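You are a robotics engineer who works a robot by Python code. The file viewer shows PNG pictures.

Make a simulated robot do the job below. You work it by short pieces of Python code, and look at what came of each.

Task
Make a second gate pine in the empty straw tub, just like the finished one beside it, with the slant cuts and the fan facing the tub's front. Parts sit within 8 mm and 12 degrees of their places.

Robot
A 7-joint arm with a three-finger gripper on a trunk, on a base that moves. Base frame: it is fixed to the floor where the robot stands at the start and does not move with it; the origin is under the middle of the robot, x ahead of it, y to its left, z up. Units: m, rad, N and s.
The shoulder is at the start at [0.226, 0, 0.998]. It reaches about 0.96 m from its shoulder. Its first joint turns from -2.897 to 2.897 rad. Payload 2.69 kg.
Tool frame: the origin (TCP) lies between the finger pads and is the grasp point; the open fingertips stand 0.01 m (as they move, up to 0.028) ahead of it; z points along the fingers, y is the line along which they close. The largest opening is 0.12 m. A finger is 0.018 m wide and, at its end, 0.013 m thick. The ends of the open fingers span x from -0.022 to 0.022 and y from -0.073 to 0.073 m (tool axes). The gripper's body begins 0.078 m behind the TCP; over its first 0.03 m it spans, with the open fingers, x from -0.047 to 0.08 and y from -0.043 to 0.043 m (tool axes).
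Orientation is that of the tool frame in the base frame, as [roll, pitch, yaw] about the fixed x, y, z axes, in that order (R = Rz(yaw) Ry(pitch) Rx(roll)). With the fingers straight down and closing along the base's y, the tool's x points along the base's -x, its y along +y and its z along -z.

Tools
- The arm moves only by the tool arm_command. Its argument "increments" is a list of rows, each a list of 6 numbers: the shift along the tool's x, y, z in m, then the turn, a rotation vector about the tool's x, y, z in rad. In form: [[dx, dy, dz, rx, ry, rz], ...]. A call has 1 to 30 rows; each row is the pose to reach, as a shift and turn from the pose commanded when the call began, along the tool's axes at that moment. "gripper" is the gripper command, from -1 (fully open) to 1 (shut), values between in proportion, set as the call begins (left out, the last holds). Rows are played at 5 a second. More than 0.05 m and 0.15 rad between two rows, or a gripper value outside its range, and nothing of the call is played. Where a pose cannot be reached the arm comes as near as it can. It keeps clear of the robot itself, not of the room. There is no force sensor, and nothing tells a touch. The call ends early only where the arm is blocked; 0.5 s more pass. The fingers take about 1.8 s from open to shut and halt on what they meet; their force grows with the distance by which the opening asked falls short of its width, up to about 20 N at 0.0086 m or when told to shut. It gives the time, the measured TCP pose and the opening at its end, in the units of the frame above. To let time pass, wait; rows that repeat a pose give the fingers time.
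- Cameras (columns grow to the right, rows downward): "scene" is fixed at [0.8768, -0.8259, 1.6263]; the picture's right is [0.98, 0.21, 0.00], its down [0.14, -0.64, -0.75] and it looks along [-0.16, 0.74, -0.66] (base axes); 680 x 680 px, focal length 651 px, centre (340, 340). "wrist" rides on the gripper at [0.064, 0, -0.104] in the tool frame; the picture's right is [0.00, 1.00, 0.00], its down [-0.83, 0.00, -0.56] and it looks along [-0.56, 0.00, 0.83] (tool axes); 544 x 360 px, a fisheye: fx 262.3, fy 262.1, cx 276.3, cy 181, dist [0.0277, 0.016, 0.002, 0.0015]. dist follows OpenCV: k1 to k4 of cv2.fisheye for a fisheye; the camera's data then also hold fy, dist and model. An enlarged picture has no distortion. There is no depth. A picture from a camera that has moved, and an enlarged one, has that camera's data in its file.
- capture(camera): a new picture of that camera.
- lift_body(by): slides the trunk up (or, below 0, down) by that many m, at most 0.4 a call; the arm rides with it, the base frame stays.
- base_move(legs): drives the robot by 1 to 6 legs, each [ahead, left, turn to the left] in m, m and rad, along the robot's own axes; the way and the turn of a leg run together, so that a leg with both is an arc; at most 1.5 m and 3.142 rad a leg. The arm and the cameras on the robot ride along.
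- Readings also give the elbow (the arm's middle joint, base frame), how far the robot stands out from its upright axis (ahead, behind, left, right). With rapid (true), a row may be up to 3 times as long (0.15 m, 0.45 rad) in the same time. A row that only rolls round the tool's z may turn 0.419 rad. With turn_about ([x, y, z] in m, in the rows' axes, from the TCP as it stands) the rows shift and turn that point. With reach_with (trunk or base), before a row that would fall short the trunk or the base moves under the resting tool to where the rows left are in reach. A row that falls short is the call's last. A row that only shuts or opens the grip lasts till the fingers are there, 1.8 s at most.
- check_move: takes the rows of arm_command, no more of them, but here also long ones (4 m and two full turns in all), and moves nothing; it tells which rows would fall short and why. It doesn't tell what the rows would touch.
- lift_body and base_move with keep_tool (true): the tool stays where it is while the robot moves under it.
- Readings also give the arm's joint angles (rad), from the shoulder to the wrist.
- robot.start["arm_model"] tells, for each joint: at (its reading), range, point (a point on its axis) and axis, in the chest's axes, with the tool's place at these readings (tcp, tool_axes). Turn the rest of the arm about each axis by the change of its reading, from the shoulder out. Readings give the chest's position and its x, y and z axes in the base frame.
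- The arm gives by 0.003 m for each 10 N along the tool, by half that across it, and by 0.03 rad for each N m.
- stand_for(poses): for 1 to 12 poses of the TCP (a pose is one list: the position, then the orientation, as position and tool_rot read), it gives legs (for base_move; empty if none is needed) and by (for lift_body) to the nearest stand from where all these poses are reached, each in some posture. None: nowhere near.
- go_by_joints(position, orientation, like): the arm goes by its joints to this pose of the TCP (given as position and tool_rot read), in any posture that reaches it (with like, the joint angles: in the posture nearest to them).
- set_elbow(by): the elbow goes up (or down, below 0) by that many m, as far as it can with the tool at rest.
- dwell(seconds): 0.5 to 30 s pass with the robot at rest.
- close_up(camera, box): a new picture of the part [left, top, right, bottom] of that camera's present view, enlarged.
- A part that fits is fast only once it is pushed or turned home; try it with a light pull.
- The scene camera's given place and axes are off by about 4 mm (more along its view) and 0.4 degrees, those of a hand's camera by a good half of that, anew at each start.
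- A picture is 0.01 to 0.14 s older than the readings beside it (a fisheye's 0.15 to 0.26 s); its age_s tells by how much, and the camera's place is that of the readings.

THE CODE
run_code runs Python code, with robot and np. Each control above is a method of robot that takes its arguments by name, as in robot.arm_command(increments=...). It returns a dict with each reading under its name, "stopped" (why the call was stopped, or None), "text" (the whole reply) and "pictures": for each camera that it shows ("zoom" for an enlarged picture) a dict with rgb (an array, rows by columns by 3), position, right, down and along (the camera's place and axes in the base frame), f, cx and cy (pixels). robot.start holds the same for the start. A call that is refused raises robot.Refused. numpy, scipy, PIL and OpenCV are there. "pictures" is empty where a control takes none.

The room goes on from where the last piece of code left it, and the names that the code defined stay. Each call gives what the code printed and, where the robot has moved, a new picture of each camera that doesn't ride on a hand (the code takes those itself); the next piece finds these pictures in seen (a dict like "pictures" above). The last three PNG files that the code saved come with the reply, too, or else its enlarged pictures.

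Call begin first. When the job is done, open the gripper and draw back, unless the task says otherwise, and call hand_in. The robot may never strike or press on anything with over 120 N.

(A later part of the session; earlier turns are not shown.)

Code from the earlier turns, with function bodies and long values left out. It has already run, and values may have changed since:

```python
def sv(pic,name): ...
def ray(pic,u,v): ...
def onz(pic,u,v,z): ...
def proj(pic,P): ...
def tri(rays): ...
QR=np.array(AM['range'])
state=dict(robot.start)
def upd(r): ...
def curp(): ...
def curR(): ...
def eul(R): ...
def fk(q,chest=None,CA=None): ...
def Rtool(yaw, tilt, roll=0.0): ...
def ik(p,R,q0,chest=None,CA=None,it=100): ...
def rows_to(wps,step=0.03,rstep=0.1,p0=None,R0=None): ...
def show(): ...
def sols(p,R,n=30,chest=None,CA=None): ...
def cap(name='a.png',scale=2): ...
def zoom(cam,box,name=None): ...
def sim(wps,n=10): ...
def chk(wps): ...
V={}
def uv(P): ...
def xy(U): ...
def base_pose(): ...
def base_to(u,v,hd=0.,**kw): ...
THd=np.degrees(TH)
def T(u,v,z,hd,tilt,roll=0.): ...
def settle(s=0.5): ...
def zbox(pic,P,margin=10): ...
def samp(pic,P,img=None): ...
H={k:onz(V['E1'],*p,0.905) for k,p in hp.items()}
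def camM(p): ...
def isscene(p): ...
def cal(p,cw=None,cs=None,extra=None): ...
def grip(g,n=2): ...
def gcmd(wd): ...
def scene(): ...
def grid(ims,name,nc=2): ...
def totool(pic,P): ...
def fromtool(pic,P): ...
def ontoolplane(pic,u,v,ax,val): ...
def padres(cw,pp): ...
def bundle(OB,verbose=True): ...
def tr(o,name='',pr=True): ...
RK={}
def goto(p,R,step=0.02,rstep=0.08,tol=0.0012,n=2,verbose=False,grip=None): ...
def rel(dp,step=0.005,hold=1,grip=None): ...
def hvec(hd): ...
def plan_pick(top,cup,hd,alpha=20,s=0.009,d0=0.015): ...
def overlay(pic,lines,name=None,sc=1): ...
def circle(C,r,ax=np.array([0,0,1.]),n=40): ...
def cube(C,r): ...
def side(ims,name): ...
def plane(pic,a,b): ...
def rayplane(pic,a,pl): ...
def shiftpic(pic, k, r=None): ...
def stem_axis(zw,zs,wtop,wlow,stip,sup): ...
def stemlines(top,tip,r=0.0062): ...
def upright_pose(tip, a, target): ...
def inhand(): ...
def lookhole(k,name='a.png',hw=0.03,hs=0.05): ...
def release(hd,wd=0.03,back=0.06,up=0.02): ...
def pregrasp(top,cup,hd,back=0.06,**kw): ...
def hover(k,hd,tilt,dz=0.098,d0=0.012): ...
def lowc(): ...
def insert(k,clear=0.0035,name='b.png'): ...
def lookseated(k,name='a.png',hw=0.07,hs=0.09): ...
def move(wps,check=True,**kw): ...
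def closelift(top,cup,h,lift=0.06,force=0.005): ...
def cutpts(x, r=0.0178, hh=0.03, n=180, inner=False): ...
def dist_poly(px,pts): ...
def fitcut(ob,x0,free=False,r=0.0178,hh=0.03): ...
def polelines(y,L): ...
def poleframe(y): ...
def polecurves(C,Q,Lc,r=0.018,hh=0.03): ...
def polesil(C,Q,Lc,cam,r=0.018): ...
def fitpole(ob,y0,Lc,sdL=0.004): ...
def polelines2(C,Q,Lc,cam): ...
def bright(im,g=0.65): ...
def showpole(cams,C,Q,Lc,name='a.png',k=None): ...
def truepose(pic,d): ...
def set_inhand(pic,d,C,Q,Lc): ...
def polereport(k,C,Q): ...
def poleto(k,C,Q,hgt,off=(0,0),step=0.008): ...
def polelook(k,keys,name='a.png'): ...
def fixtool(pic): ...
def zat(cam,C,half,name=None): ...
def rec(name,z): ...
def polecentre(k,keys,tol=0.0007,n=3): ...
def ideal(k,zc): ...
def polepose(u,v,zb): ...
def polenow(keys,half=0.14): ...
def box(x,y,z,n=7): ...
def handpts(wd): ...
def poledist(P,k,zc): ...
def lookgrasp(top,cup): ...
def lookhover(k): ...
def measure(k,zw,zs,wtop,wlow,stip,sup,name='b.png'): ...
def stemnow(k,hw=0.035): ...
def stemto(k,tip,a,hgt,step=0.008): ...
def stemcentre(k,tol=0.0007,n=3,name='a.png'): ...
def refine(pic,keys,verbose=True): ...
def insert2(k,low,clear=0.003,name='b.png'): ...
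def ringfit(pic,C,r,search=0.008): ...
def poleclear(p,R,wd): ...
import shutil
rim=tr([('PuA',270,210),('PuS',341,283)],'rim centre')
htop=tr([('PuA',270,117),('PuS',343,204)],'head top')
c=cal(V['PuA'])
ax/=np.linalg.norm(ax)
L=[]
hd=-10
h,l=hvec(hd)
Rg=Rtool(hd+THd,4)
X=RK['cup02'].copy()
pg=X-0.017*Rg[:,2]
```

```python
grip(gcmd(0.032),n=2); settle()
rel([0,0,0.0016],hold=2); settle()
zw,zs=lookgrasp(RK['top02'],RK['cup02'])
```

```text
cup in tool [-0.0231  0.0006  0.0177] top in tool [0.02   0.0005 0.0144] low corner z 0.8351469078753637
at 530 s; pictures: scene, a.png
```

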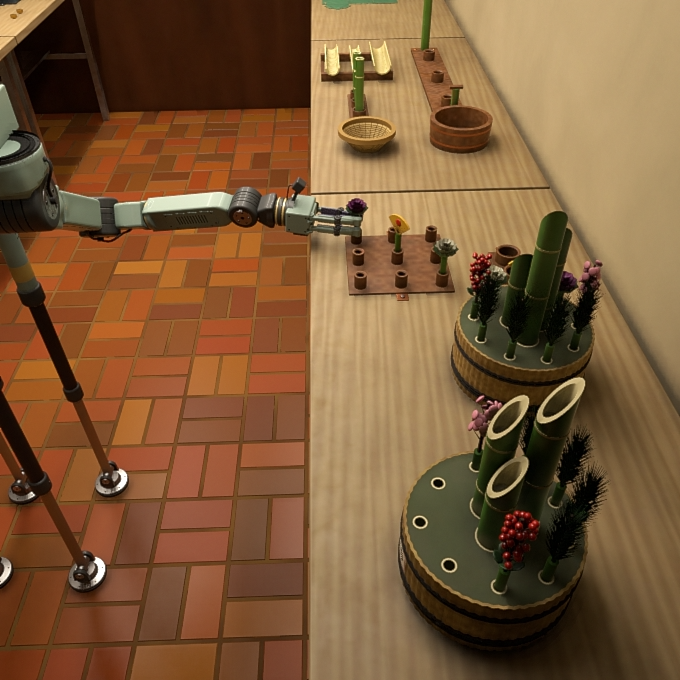

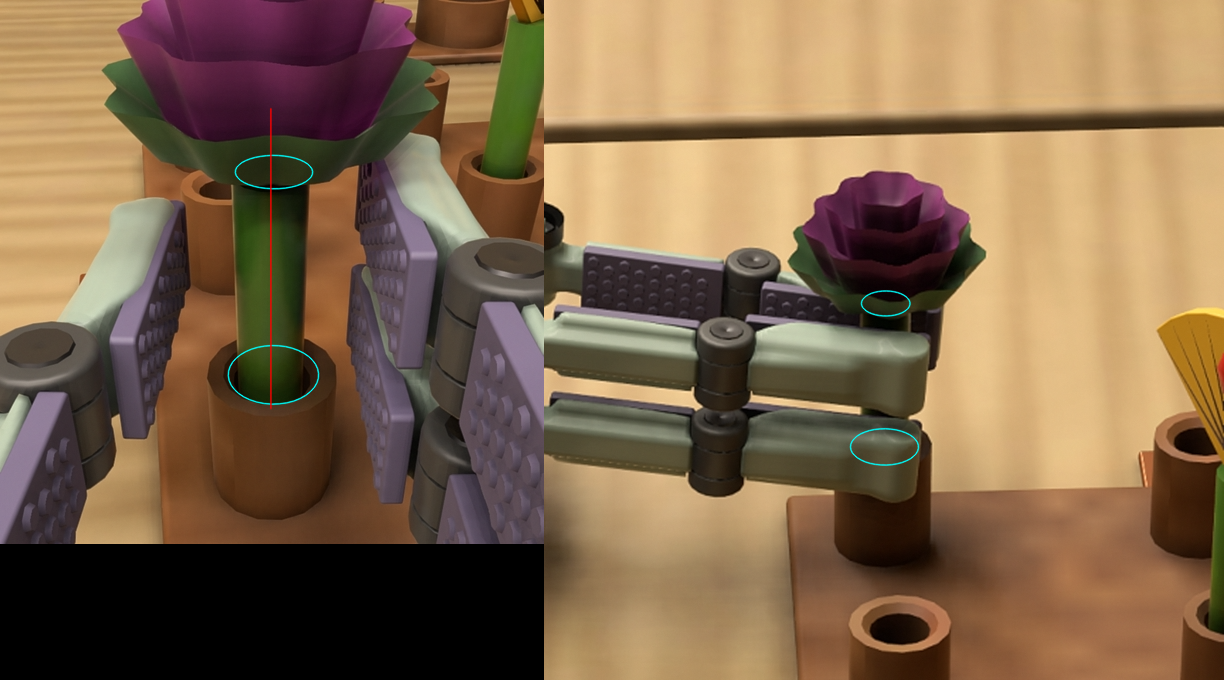

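```python
rel([0,0,0.0006],hold=2); settle()
grip(gcmd(0.015),n=3); settle(); print(state['opening'])
zw,zs=lookgrasp(RK['top02'],RK['cup02'])
```

```text
0.0142
cup in tool [-0.0231  0.0006  0.0177] top in tool [0.02   0.0006 0.0144] low corner z 0.8351471559810768
at 533 s; pictures: scene, a.png
```

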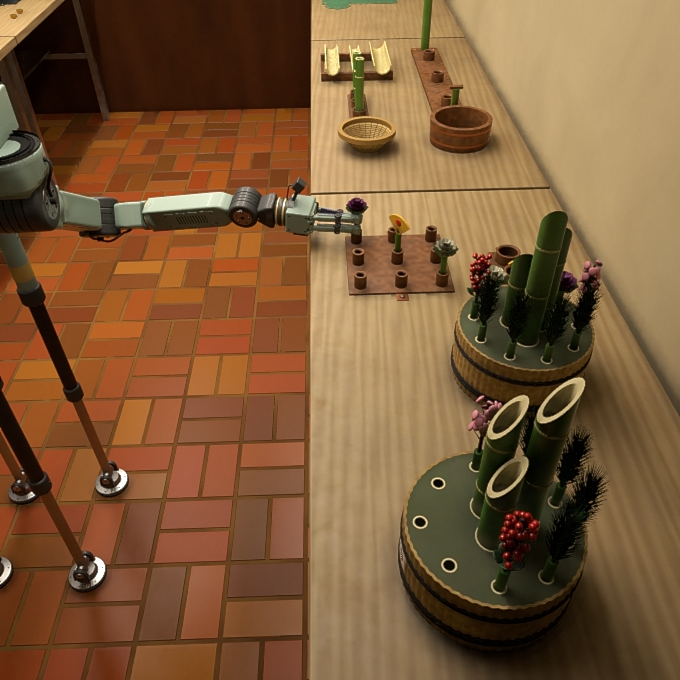

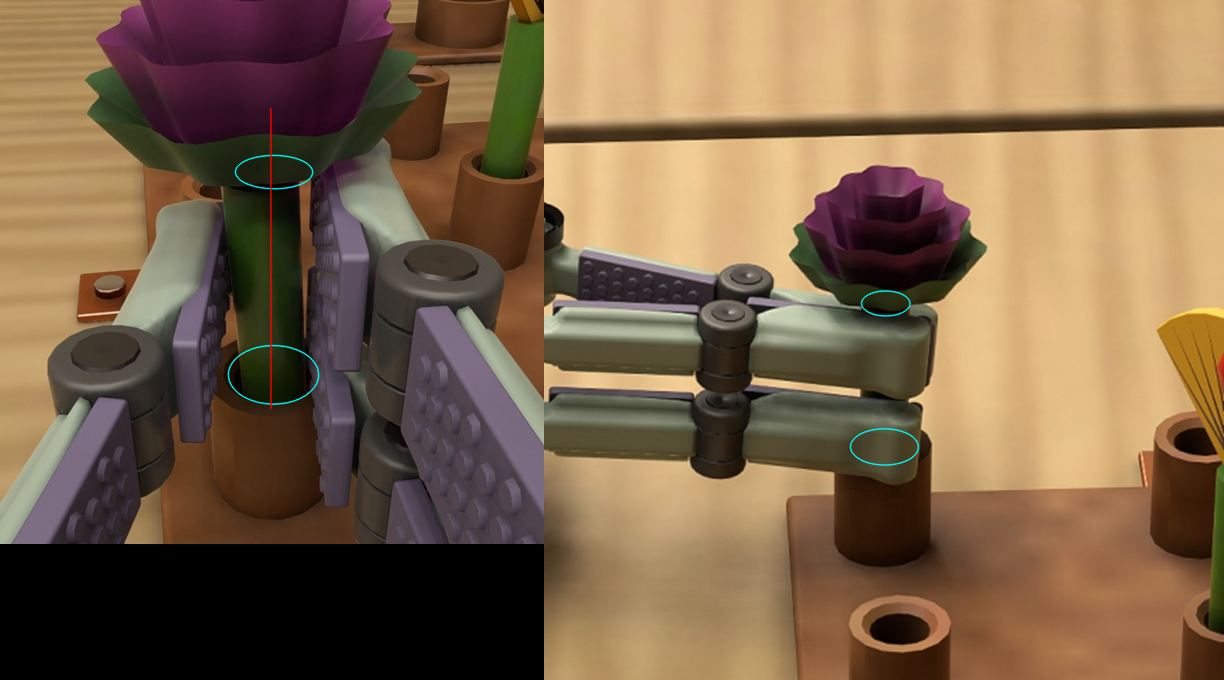

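```python
grip(gcmd(0.005),n=4); settle(); print(state['opening'])
zw1=zat('wrist',(RK['top02']+RK['cup02'])/2,0.045)
rel([0,0,0.025],step=0.005,hold=0); rel([0,0,0.03],step=0.008); settle(); print(state['opening'])
C=curp()+0.017*curR()[:,2]+[0,0,-0.015]
zw=zat('wrist',C,0.05); zs=zat('scene',C+[0,0,0.01],0.09); side([zw1['rgb'],zw['rgb'],zs['rgb']],'a.png')
```

```text
0.0124
0.0124
at 538 s; pictures: scene, a.png
```

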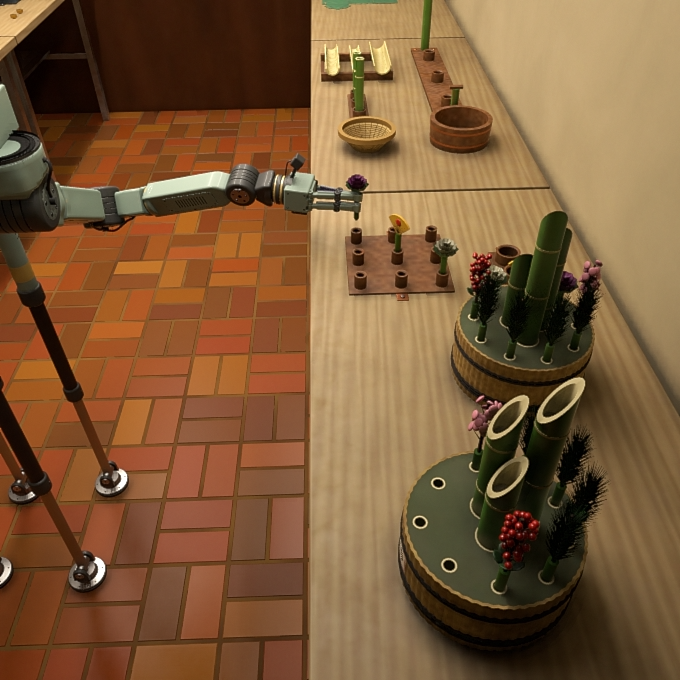

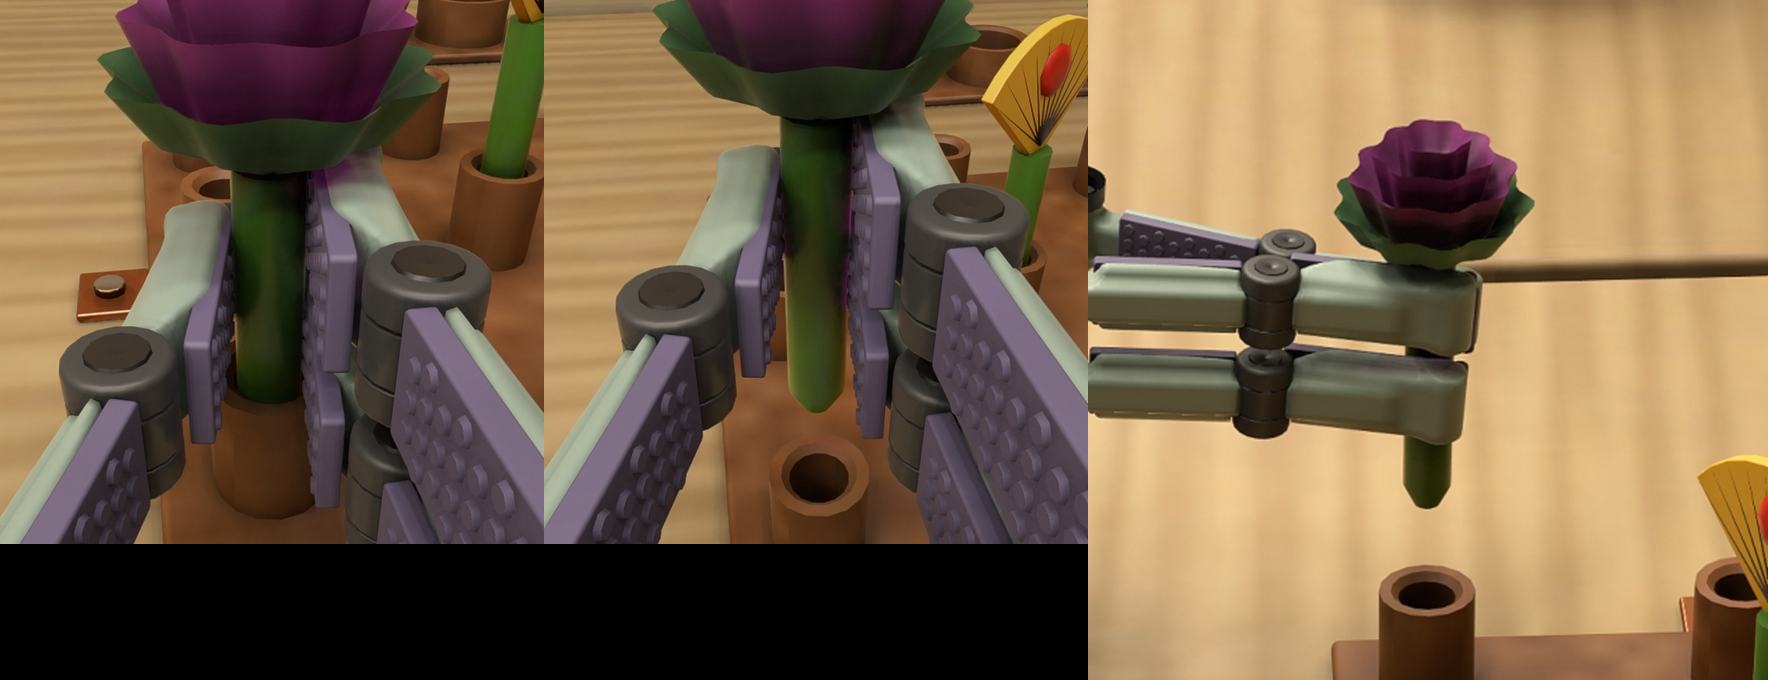

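```python
cen=(H['tall']+H['med']+H['short'])/3
an=np.linspace(0,2*np.pi,180,endpoint=False); D=np.stack([np.cos(an),np.sin(an),0*an],1)
rs=np.arange(0.09,0.13,0.0004)
res=[]
for n in ['C1','C2','C4','SE','E1','C3']:
    c=cal(V[n]); img=c['rgb'].astype(float); g=img[...,0]-img[...,1]*0.9
    pr=samp(c,cen+rs[None,:,None]*D[:,None,:],g)
    for i in range(180):
        v=np.linalg.norm((c['position']-cen)[:2]); P=cen+0.11*D[i]; d=P-c['position']; sl=(d@D[i])/(-d[2])
        base=np.median(pr[i,15:25]); j=np.nonzero(pr[i,22:]>base+14)[0]
        if len(j) and abs(base)<12 and 0.1<rs[22+j[0]]<0.125: res.append((sl,rs[22+j[0]]))
res=np.array(res)
for lo in np.arange(-1.2,1.6,0.3):
    m=(res[:,0]>=lo)&(res[:,0]<lo+0.3)
    if m.sum()>5: print(round(lo+0.15,2),m.sum(),np.median(res[m,1]))
wps=[(curp()-0.06*h+[0,0,0.05],curR()),T(0.62,0.15,1.06,-15,8)]
sim(wps); move(wps,step=0.025)
r=upd(robot.set_elbow(by=0.08))
base_to(-0.10,-0.30)
wps=[T(0.70,-0.44,1.03,-30,4),hover('cabL',-35,4,dz=0.085,d0=0.017)]
sim(wps); move(wps,step=0.025); settle(); print(state['opening'])
def lookhover(k):
    C=curp()+0.016*curR()[:,2]+[0,0,-0.025]
    zw=zat('wrist',C,0.055); zs=zat('scene',C+[0,0,0.005],0.075); side([bright(zw['rgb'],0.8),bright(zs['rgb'],0.8)],'a.png'); return zw,zs
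zw,zs=lookhover('cabL')
```

```text
-0.75 27 0.11559999999999984
-0.45 66 0.11199999999999986
-0.15 73 0.11319999999999986
0.15 210 0.11239999999999986
0.45 206 0.1063999999999999
0.75 171 0.1051999999999999
1.05 79 0.10239999999999992
1.35 59 0.10199999999999992
1.65 30 0.10239999999999992
[-1.756   1.1071  1.4743  2.1475  2.2457  0.4162 -0.3041] 0.0 [-0.0163  0.3896  0.8806]
[-1.5698  1.1996  1.2208  2.386   2.2854  0.7924 -0.6028] 0.0 [0.0366 0.419  0.9193]
err mm [ 1.64    0.8926 -0.5   ] deg [-0.0931 -0.2186 -0.0871]
t 540.4 p [0.5659 0.2984 1.0595] rot [ 3.13  -1.435 -0.004] open 0.0124 q [-1.567  1.21   1.218  2.381  2.285  0.784 -0.611] elbow [0.0351, 0.421, 0.9192] base [-0.1303, 0.0244, 0.254]
base uv [-0.0995 -0.3035  0.    ] 0.05302976313660063 stopped None
[-1.0452  1.2635  1.3898  2.2631  2.7744  0.7493 -0.9844] 0.0 [0.3254 0.0597 0.9337]
[-0.8643  1.266   1.4264  1.9677  2.7816  0.5385 -0.9386] 0.0 [0.3815 0.0313 0.9333]
err mm [ 0.8899 -2.4028  1.1976] deg [0.176  0.2996 0.2627]
t 548.8 p [ 0.8704 -0.2835  0.9976] rot [-3.128 -1.495 -0.372] open 0.0124 q [-0.836  1.182  1.351  1.965  2.705  0.592 -0.782] elbow [0.3847, 0.0165, 0.9061] base [-0.0211, -0.3158, 0.249]
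0.0124
at 549 s; pictures: scene, a.png
```

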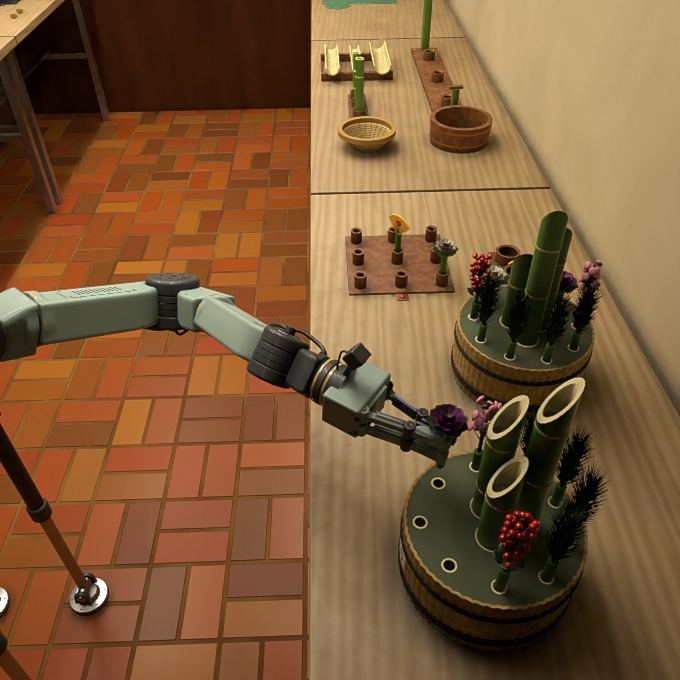

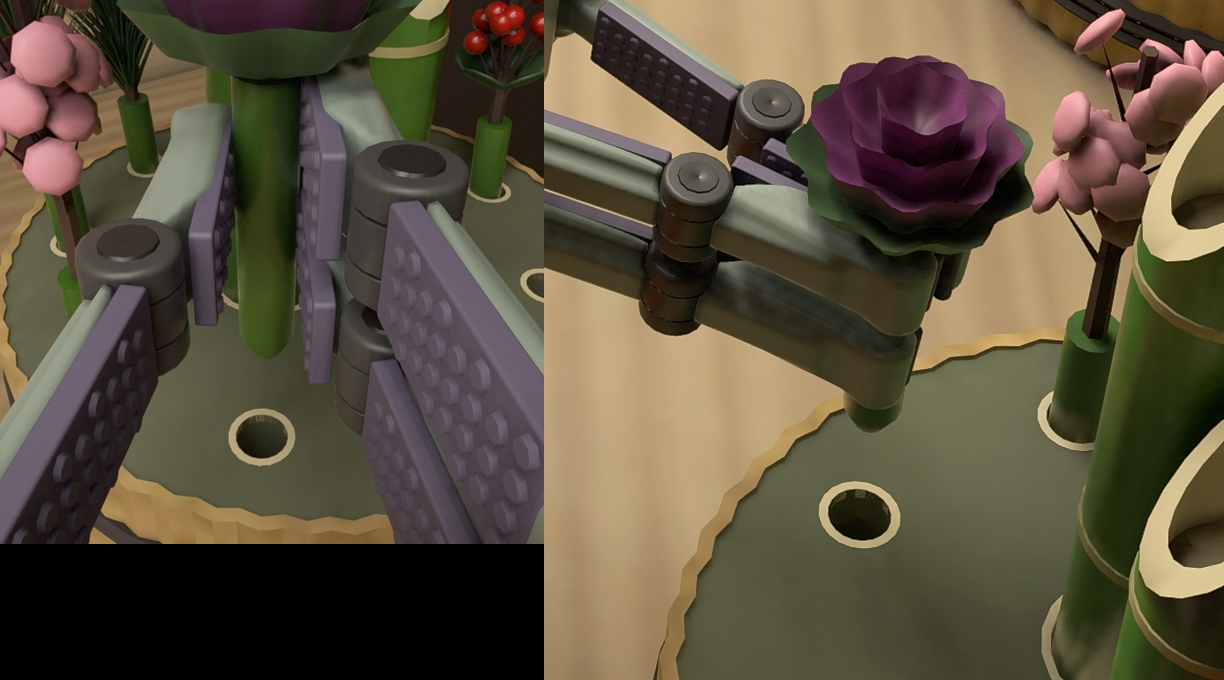

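```python
top,tip,a=measure('cabL',zw,zs,(266,70),(267,330),(327,421),(378,102))
assert a[2]>0.99
stemto('cabL',tip,a,0.005); low=stemcentre('cabL'); print('tilt',np.degrees(np.arcsin(-curR()[2,2])))
```

```text
rings ['cabL'] delta [ 0.5 -0.9  0.6 -0.3 -0.2 -0. ] cost 0.8
L 0.0715 axis [ 0.386  -0.0731] tip-hole [-0.6901 -1.4544 35.8403]
[-0.0503  0.      0.0198] [ 0.021  -0.0003  0.0149]
rings ['cabL'] delta [ 0.4  0.6  0.2  0.1 -0.1  0.1] cost 0.3
tip-hole [-0.1  0.3  4.5] axis [0.1 0.2] finger clearance 32.2
tilt 3.998850659333034
at 551 s; pictures: scene, b.png, a.png
```

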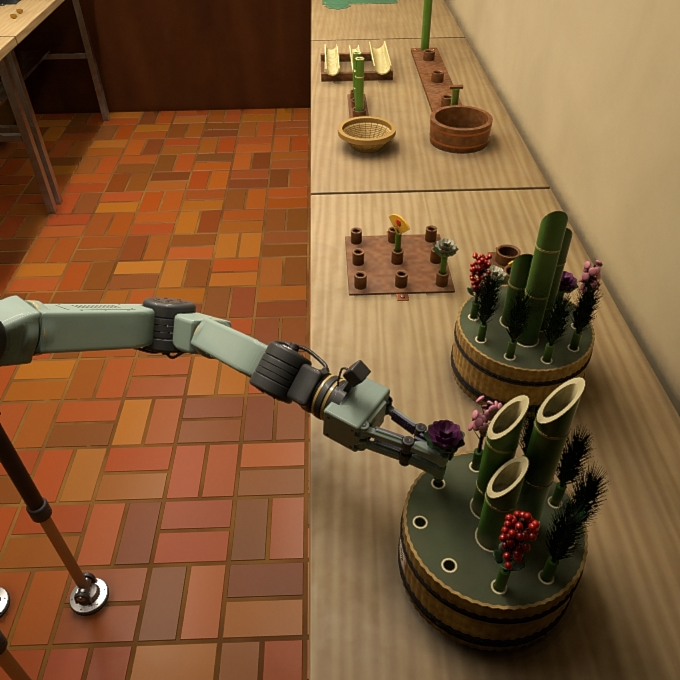

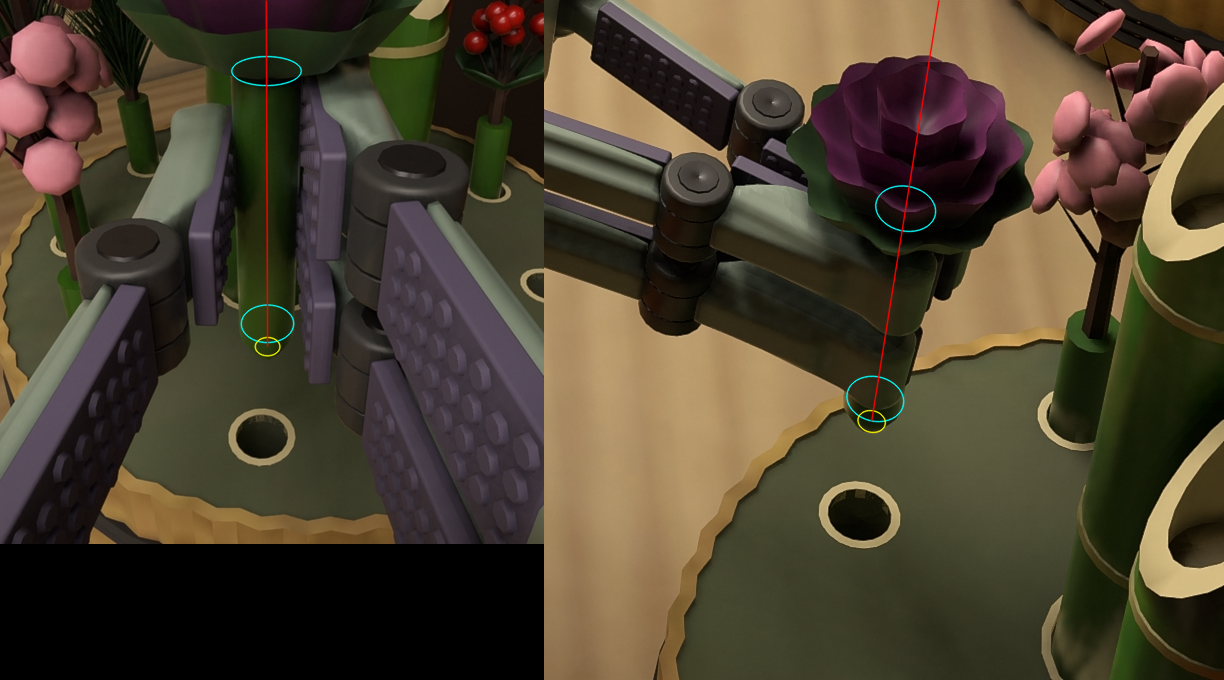

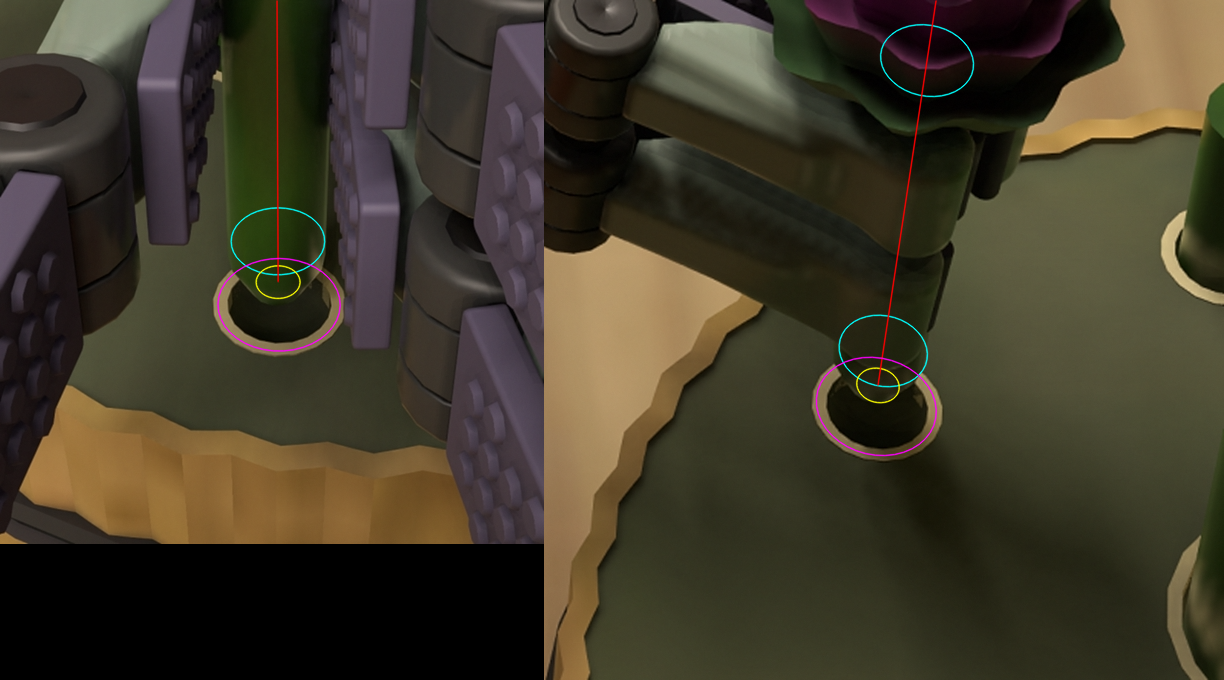

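```python
ok=insert2('cabL',low,clear=0.0035,name='c.png'); assert ok
ims=[]
for wd in (0.019,0.028,0.038,0.048,0.060):
    grip(gcmd(wd),n=3); settle(); ims.append(zat('wrist',H['cabL']+[0,0,0.03],0.06)['rgb'])
grid(ims,'b.png',3)
```

```text
opening 0.0124 0.0124
tip-hole [ -0.3586   1.0787 -25.346 ]
at 561 s; pictures: scene, c.png, b.png
```

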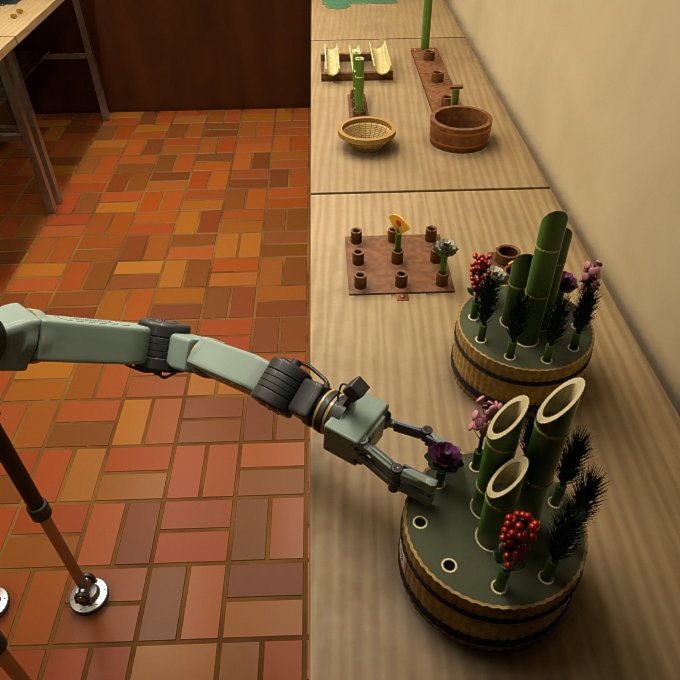

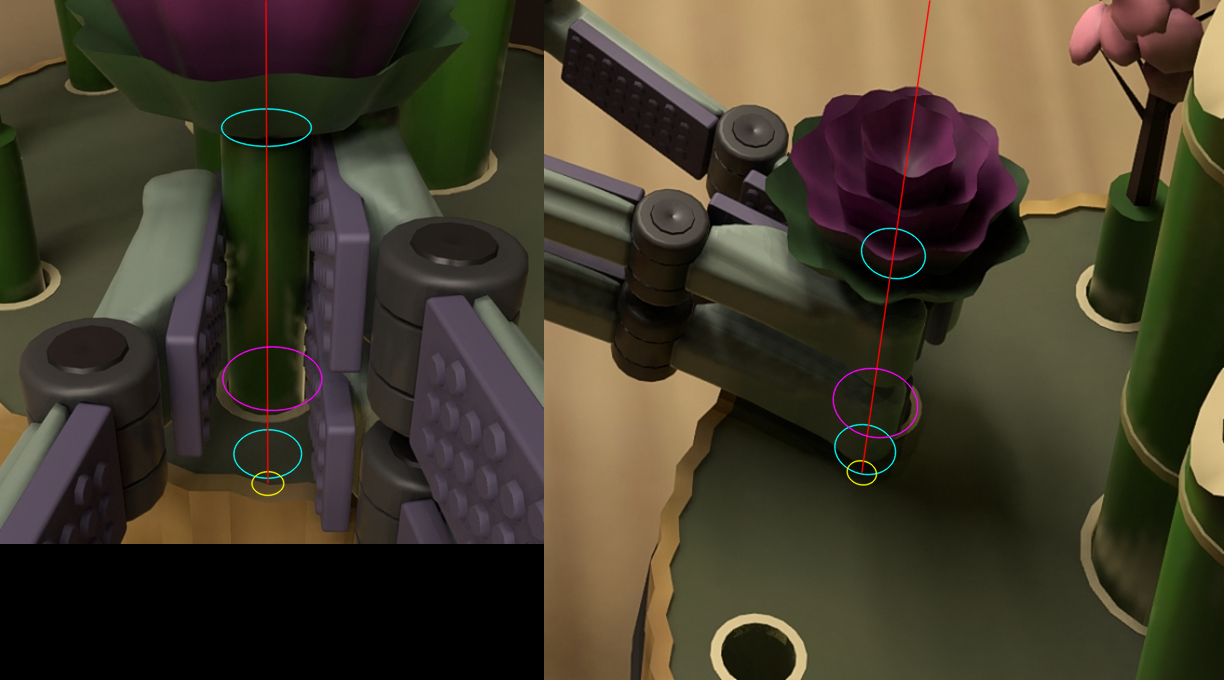

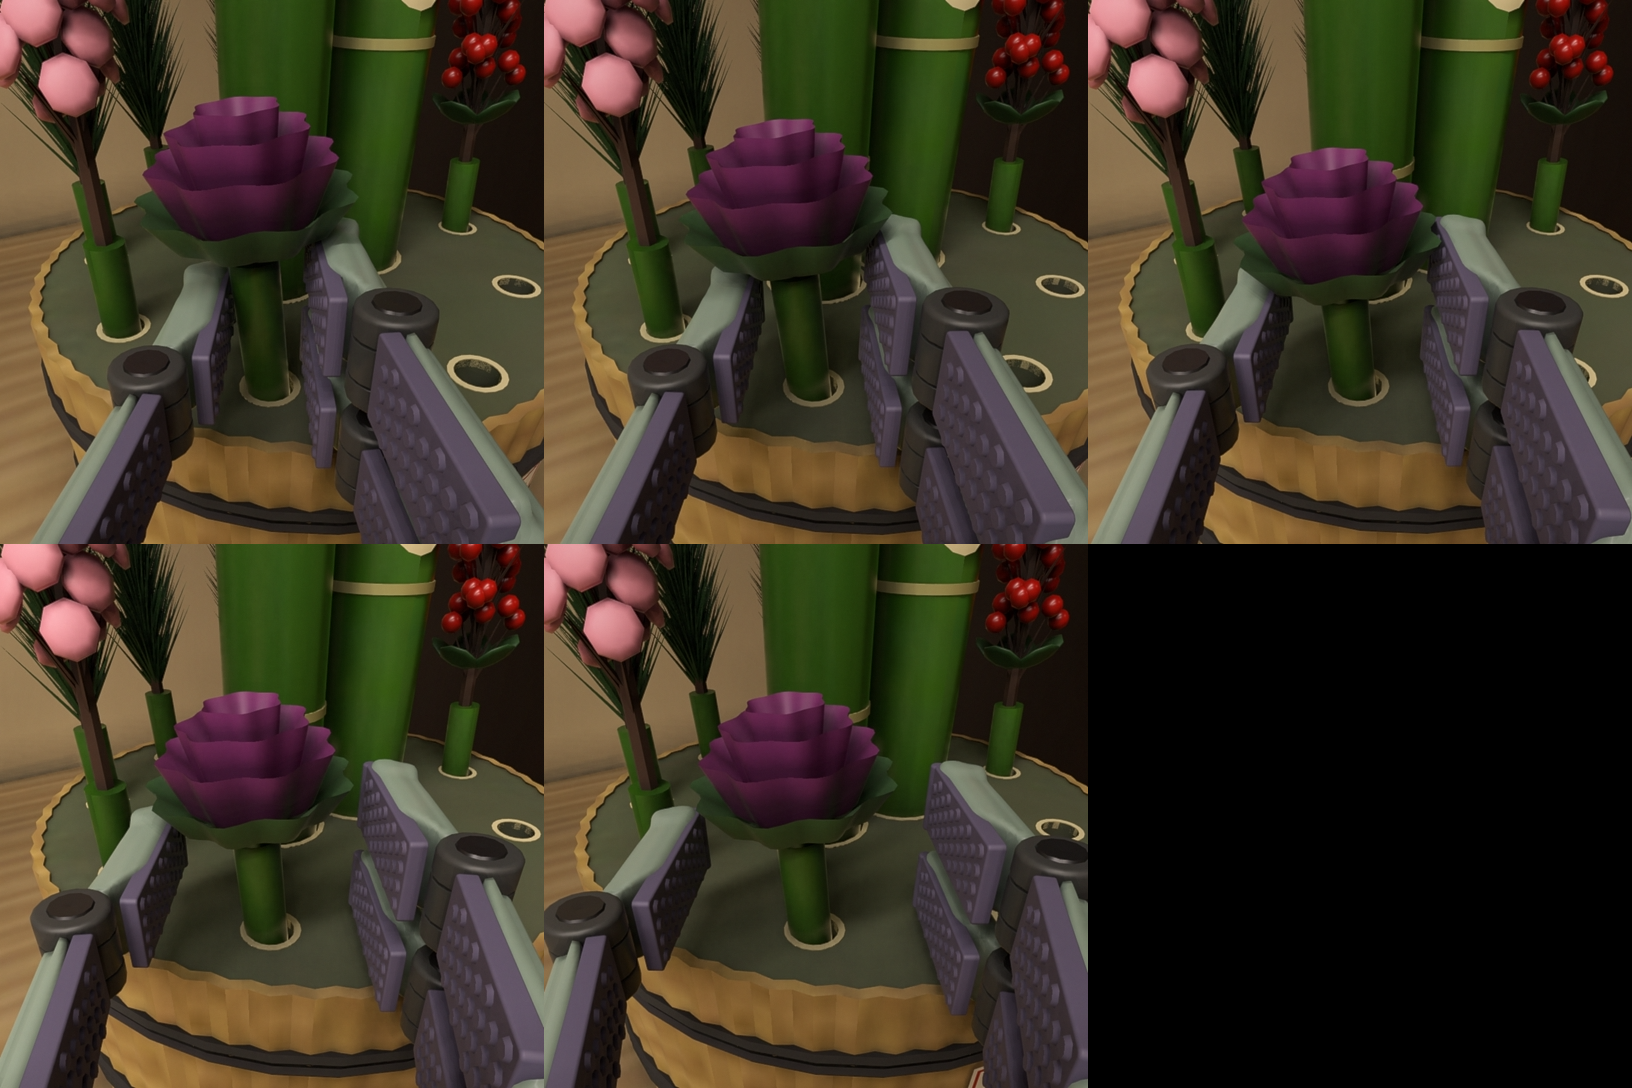

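```python
show()
h,l=hvec(-35); rel(-0.07*h+np.array([0,0,0.003]),step=0.015)
show()
lookseated('cabL')
print(H);print(RK)
```

```text
t 561.2 p [ 0.869  -0.2796  0.938 ] rot [ 3.136 -1.504 -0.357] open 0.0596 q [-0.843  0.929  1.325  1.941  2.693  0.55  -0.513] elbow [0.3627, -0.0168, 0.8295] base [-0.0211, -0.3158, 0.249]
t 562.6 p [ 0.804  -0.2555  0.941 ] rot [ 3.129 -1.507 -0.35 ] open 0.0596 q [-1.066  0.885  1.412  2.145  2.632  0.592 -0.457] elbow [0.2991, 0.0047, 0.8125] base [-0.0211, -0.3158, 0.249]
{'fan': array([ 0.8689, -0.3503,  0.9114]), 'cabL': array([ 0.8854, -0.2871,  0.9114]), 'sideL': array([ 0.9325, -0.25  ,  0.9114]), 'pL2': array([ 0.9904, -0.2499,  0.9114]), 'pL1': array([ 1.034 , -0.2867,  0.9114]), 'pR1': array([ 1.0456, -0.3426,  0.9114]), 'pR2': array([ 1.0204, -0.3938,  0.9114]), 'sideR': array([ 0.9673, -0.4168,  0.9114]), 'cabR': array([ 0.9092, -0.4016,  0.9114]), 'tall': array([ 0.9938, -0.3243,  0.9114]), 'med': array([ 0.9485, -0.3118,  0.9114]), 'short': array([ 0.9572, -0.3538,  0.9114])}
{'top00': array([0.6863, 0.2564, 0.8784]), 'cup00': array([0.681 , 0.2585, 0.8354]), 'top01': array([0.6666, 0.339 , 0.8767]), 'cup02': array([0.6414, 0.4235, 0.8348]), 'top10': array([0.7688, 0.2764, 0.879 ]), 'cup10': array([0.7638, 0.2777, 0.8371]), 'top11': array([0.7431, 0.3591, 0.8783]), 'cup11': array([0.7431, 0.3586, 0.8371]), 'top12': array([0.7283, 0.4419, 0.8781]), 'cup12': array([0.7232, 0.4432, 0.836 ]), 'cup20': array([0.8461, 0.2988, 0.837 ]), 'top21': array([0.8306, 0.3787, 0.8787]), 'cup21': array([0.8252, 0.3807, 0.8352]), 'top22': array([0.811 , 0.4614, 0.8775]), 'screw': array([0.7725, 0.242 , 0.8059]), 'screwl': array([0.7147, 0.4777, 0.8079]), 'fanL': array([0.7194, 0.3805, 0.9048]), 'fanR': array([0.769 , 0.3376, 0.9044]), 'Fberrystem':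 array([0.9132, 0.0706, 0.9421]), 'Fttip': array([1.0008, 0.0118, 1.1595]), 'Fmtip': array([1.0213, 0.0546, 1.1097]), 'Fstip': array([0.9798, 0.052 , 1.0596]), 'Fslow': array([0.9712, 0.0873, 1.0005]), 'stip': array([0.9657, 0.4255, 0.9936]), 'ttip': array([0.998 , 0.3565, 1.0956]), 'mtip': array([1.027 , 0.2564, 1.046 ]), 'tlow': array([0.993 , 0.3226, 1.0356]), 'mlow': array([1.0002, 0.2763, 0.9854]), 'cup22': array([0.8053, 0.4641, 0.8367]), 'cup01': array([0.6613, 0.3404, 0.8353]), 'top02': array([0.6414, 0.4235, 0.878 ])}
at 563 s; pictures: scene, a.png
```

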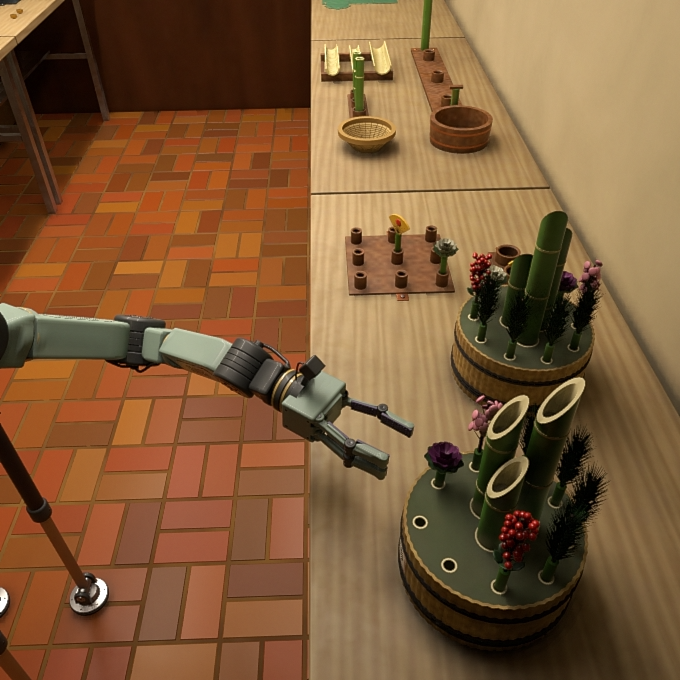

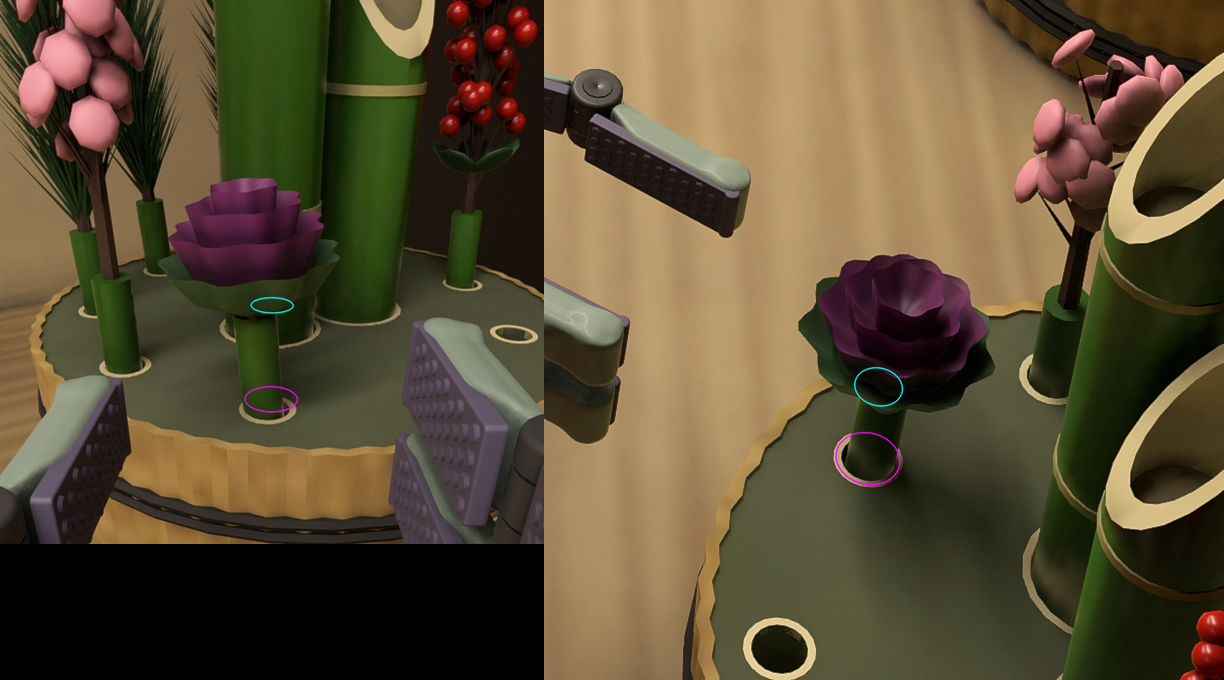

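```python
print(list(V.keys()))
zs=zat('scene',RK['cup20']+[0,0,0.04],0.07)
side([V['WhB']['rgb'],zs['rgb']],'a.png')
```

```text
['W1', 'E1', 'F1', 'W2', 'F2', 'W3', 'F3', 'P3', 'F3b', 'W4', 'P4', 'W5', 'R5', 'R5a', 'R5b', 'P5', 'SR', 'SE', 'SF', 'W6', 'CW0', 'C0', 'CW1', 'C1', 'CW2', 'C2', 'CW3', 'C3', 'CW4', 'C4', 'G60', 'GS60', 'G30', 'GS30', 'G12', 'GS12', 'G0', 'GS0', 'G0z', 'G30z', 'A0', 'A0z', 'A0y', 'SR2', 'B0', 'B0z', 'B0b', 'B0f', 'PA', 'PAs', 'PAt', 'PAm', 'PB', 'PBs', 'PBt', 'PBm', 'B2z', 'FanB', 'WhB', 't1', 't2', 'PuA', 'PuS']
at 563 s; pictures: a.png
```

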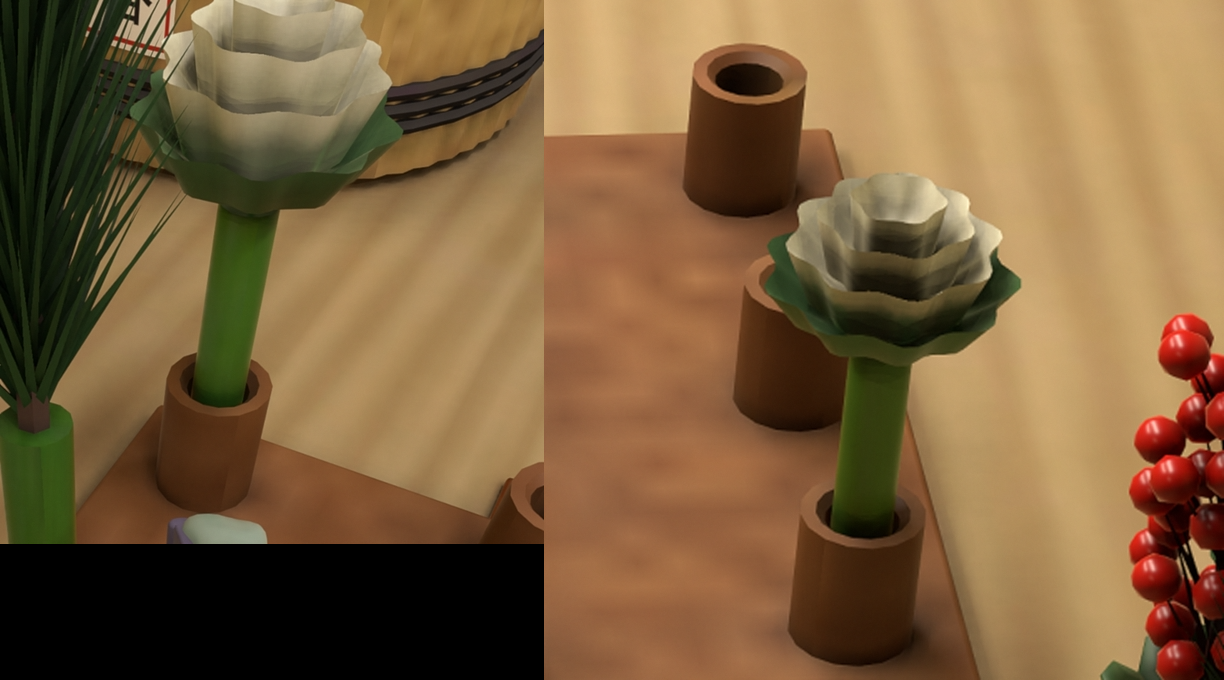

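```python
rec('WhS',zs)
top=tr([('WhB',249,212),('WhS',336,345)],'top');cup=tr([('WhB',218,380),('WhS',318,515)],'cup')
print(uv(curp()), state['chest'] if 'chest' in state else state.keys())
h,l=hvec(45)
pg=np.r_[RK['cup20'][:2],0.860]-0.017*Rtool(45+THd,9)[:,2]
wps=[T(0.67,-0.42,1.0,-20,8),T(0.68,-0.15,1.0,30,10),(pg-0.09*h+[0,0,0.05],Rtool(45+THd,9)),(pg-0.06*h,Rtool(45+THd,9)),(pg,Rtool(45+THd,9))]
sim(wps); chk(wps)
for k in H: print(k,uv(H[k]))
```

```text
top [0.8934 0.0825 0.8763] [0.1 0.1]
cup [0.894  0.0808 0.8358] [0.7 0.7]
[ 0.7168 -0.4449  0.941 ] dict_keys(['stopped', 'text', 'time', 'position', 'tool_rot', 'opening', 'joint angles', 'elbow', 'trunk travel left (down, up)', 'robot x, y, heading', 'stands out', 'chest position', 'chest axes', 'pictures', 'arm_model'])
[-0.9707  0.8581  1.2484  2.4001  2.8599  1.1346 -0.671 ] 0.0 [ 0.3248 -0.0122  0.8101]
[-1.1815  2.1492  1.8484  2.3117  2.7415  1.4025 -2.1228] 0.0 [0.2736 0.0357 1.2258]
[-0.9414  1.8486  2.1052  1.5926  2.8396  1.2385 -2.067 ] 0.0 [0.3557 0.0514 1.1185]
[-0.8468  1.7967  2.2516  1.4317  2.8623  1.15   -2.1753] 0.0001 [0.3843 0.0406 1.096 ]
[-0.7846  1.7261  2.263   1.1548  2.8509  0.9714 -2.1201] 0.0 [0.4043 0.0313 1.0705]
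would fall short: row 2, 3, 4, 5, 6, 7, 8 (row 2: joint 5 at its end (1 is at the shoulder); short by 0.083 m and 0.262 rad; another posture of the arm reaches the last pose; with reach_with the robot looks for a place from which the rows are in reach)
fan [ 0.7564 -0.5527  0.9114]
cabL [ 0.7879 -0.4956  0.9114]
sideL [ 0.8427 -0.4711  0.9114]
pL2 [ 0.8989 -0.4852  0.9114]
pL1 [ 0.9321 -0.5316  0.9114]
pR1 [ 0.9296 -0.5886  0.9114]
pR2 [ 0.8926 -0.6321  0.9114]
sideR [ 0.8354 -0.6414  0.9114]
cabR [ 0.7829 -0.6123  0.9114]
tall [ 0.8839 -0.5581  0.9114]
med [ 0.843  -0.535   0.9114]
short [ 0.8412 -0.5777  0.9114]
at 563 s; pictures: scene
```

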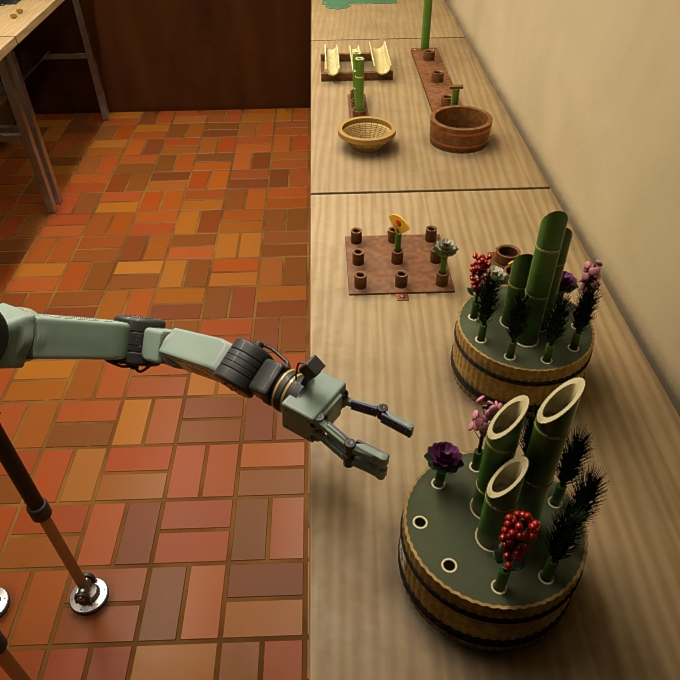

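```python
print(robot.start['arm_model'])
for k in ['trunk travel left (down, up)','chest position','chest axes','stands out']: print(k,state[k])
side([V['FanB']['rgb'],V['B0f']['rgb']],'a.png')
```

```text
{'at': [-0.21642, 1.94552, 0.79604, 2.1218, 0.79482, 1.94185, 0.92921], 'range': [[-2.86234, 2.86234], [-1.15192, 2.16421], [-2.56563, 2.56563], [0.03491, 2.56563], [-2.86234, 2.86234], [-2.00713, 2.00713], [-3.00197, 3.00197]], 'point': [[0.1, 0.0, 0.1], [0.1, 0.0, 0.0], [0.1982, 0.0216, 0.0395], [0.4238, 0.0454, 0.1548], [0.385, -0.0484, 0.2196], [0.2484, -0.2311, 0.3085], [0.2484, -0.2311, 0.2385]], 'axis': [[0.0, 0.0, -1.0], [0.2148, -0.9767, 0.0], [0.9089, 0.1999, 0.3661], [0.4058, -0.627, -0.665], [-0.5581, -0.7461, 0.363], [0.8008, -0.599, 0.0001], [-0.0002, -0.0004, -1.0]], 'slides': [False, False, False, False, False, False, False], 'tcp': [0.2483, -0.2312, 0.0731], 'tool_axes': [[-1.0, 0.0006, 0.0002], [0.0006, 1.0, -0.0004], [-0.0002, -0.0004, -1.0]]}
trunk travel left (down, up) [-0.613, 0.0]
chest position [0.1001, -0.2879, 1.037]
chest axes [[0.9692, 0.2462, 0.0001], [-0.2462, 0.9692, -0.0001], [-0.0001, 0.0, 1.0]]
stands out [0.864, 0.306, 0.307, 0.306]
at 563 s; pictures: a.png
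```

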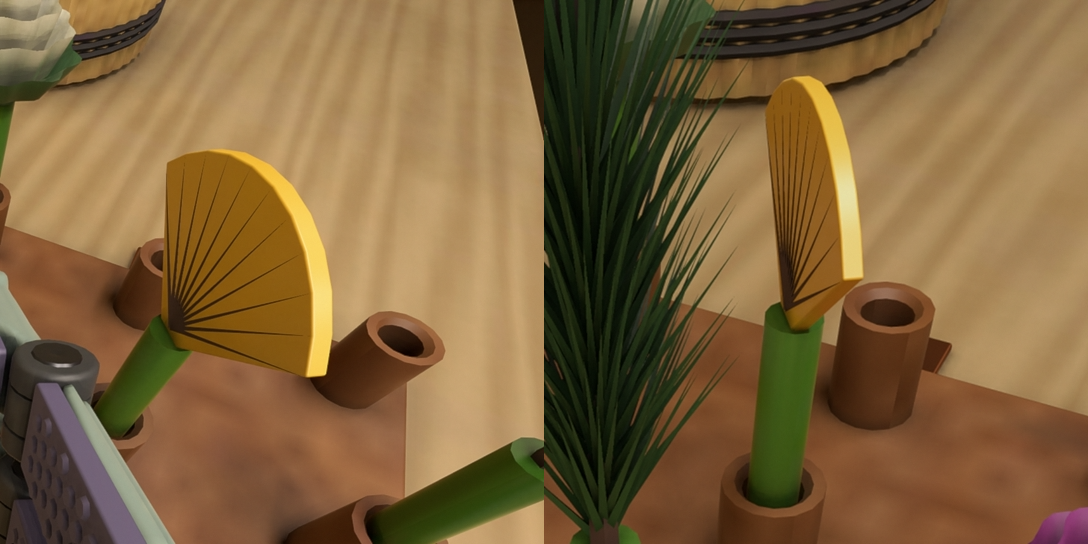

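```python
def chestat(u,v,z=1.037):
    return xy([u+0.1267,v,z]),np.array(state['chest axes']).T
rng=np.random.default_rng(0)
def sols(p,R,ch,n=60):
    out=[]
    for i in range(n):
        q0=rng.uniform(QR[:,0],QR[:,1]); q,e=ik(p,R,q0,*ch,it=60)
        if e<3e-4:
            m=np.min(np.minimum(q-QR[:,0],QR[:,1]-q)); out.append((q,m,uv(fk(q,*ch)[2][3])))
    return out
qc=np.array(state['joint angles'])
for (bu,bv) in [(-0.05,-0.1),(0,0.0),(0,0.1),(0.0,0.2),(0.05,0.1)]:
  for hd in (25,35):
    R=Rtool(hd+THd,9); pg=np.r_[RK['cup20'][:2],0.860]-0.017*R[:,2]
    ch=chestat(bu,bv); q,e=ik(pg,R,qc,*ch,it=200)
    print(bu,bv,hd,np.round(q,2),round(e,4),uv(fk(q,*ch)[2][3]))
ch=chestat(-0.05,-0.2); R=Rtool(35+THd,9); pg=np.r_[RK['cup20'][:2],0.860]-0.017*R[:,2]
for q,m,el in sorted(sols(pg,R,ch),key=lambda a:-a[1])[:15]: print(np.round(q,2),round(m,2),el)
```

```text
-0.05 -0.1 25 [-0.59  2.07  2.57  1.75  2.86  1.11 -2.58] 0.0199 [0.4621 0.068  1.1827]
-0.05 -0.1 35 [-0.72  1.86  2.25  1.68  2.86  1.32 -2.24] 0.0001 [0.4588 0.1114 1.1184]
0 0.0 25 [-0.6   2.    2.36  1.95  2.86  1.4  -2.42] 0.0001 [0.5185 0.1709 1.1657]
0 0.0 35 [-0.67  1.78  2.11  1.86  2.86  1.62 -2.16] 0.0001 [0.5251 0.1968 1.0929]
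0 0.1 25 [-0.52  1.81  2.14  1.89  2.86  1.6  -2.19] 0.0001 [0.5487 0.2515 1.1023]
0 0.1 35 [-0.48  1.66  2.    1.78  2.86  1.78 -2.07] 0.0001 [0.56   0.2398 1.0531]
0.0 0.2 25 [-0.34  1.67  2.02  1.76  2.86  1.73 -2.07] 0.0001 [0.5768 0.2889 1.058 ]
0.0 0.2 35 [-0.26  1.57  1.92  1.61  2.86  1.88 -2.  ] 0.0001 [0.583  0.2614 1.0243]
0.05 0.1 25 [-0.55  1.83  2.14  2.06  2.86  1.72 -2.24] 0.0001 [0.5924 0.261  1.1099]
0.05 0.1 35 [-0.53  1.67  2.01  1.95  2.86  1.9  -2.11] 0.0001 [0.6037 0.2535 1.0563]
[-1.05  0.91  1.26  1.62  0.32 -1.05  1.99] 0.95 [0.3491 0.0358 0.8235]
[-1.09  1.04  1.41  1.62  0.26 -1.09  1.84] 0.92 [0.3516 0.0625 0.8597]
[-0.93  0.72  0.97  1.62  0.4  -0.98  2.22] 0.79 [ 0.3511 -0.0148  0.7797]
[-0.92  0.72  0.96  1.62  0.4  -0.97  2.22] 0.78 [ 0.3513 -0.0166  0.7786]
[-0.9   0.69  0.91  1.62  0.41 -0.96  2.26] 0.74 [ 0.3522 -0.0252  0.7733]
[-1.07  1.49  1.85  1.62  0.04 -1.16  1.34] 0.67 [0.3794 0.0972 0.9985]
[ 0.54  1.49 -1.85  1.62 -0.27 -0.49 -1.29] 0.67 [ 0.502  -0.3537  0.9996]
[-1.04  1.57  1.92  1.62 -0.   -1.16  1.25] 0.59 [0.3873 0.094  1.0245]
[-1.02  1.63  1.98  1.62 -0.04 -1.16  1.18] 0.54 [0.3936 0.0896 1.0434]
[-1.    1.65  2.01  1.62 -0.05 -1.16  1.15] 0.51 [0.3966 0.0869 1.052 ]
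[-0.99  1.68  2.05  1.62 -0.07 -1.16  1.12] 0.48 [0.4    0.0836 1.0616]
[ 0.04  0.54 -0.41  1.61 -2.65  0.71 -0.22] 0.22 [ 0.3904 -0.1938  0.7452]
[ 0.14  0.57 -0.56  1.61 -2.65  0.68 -0.13] 0.21 [ 0.3969 -0.2127  0.7503]
[ 0.33  1.88 -2.3   1.62  2.66  0.66  2.6 ] 0.2 [ 0.5171 -0.2875  1.1226]
[ 0.23  0.6  -0.68  1.61 -2.66  0.65 -0.05] 0.2 [ 0.4029 -0.229   0.7562]
at 563 s; pictures: none, as the robot has not moved
```

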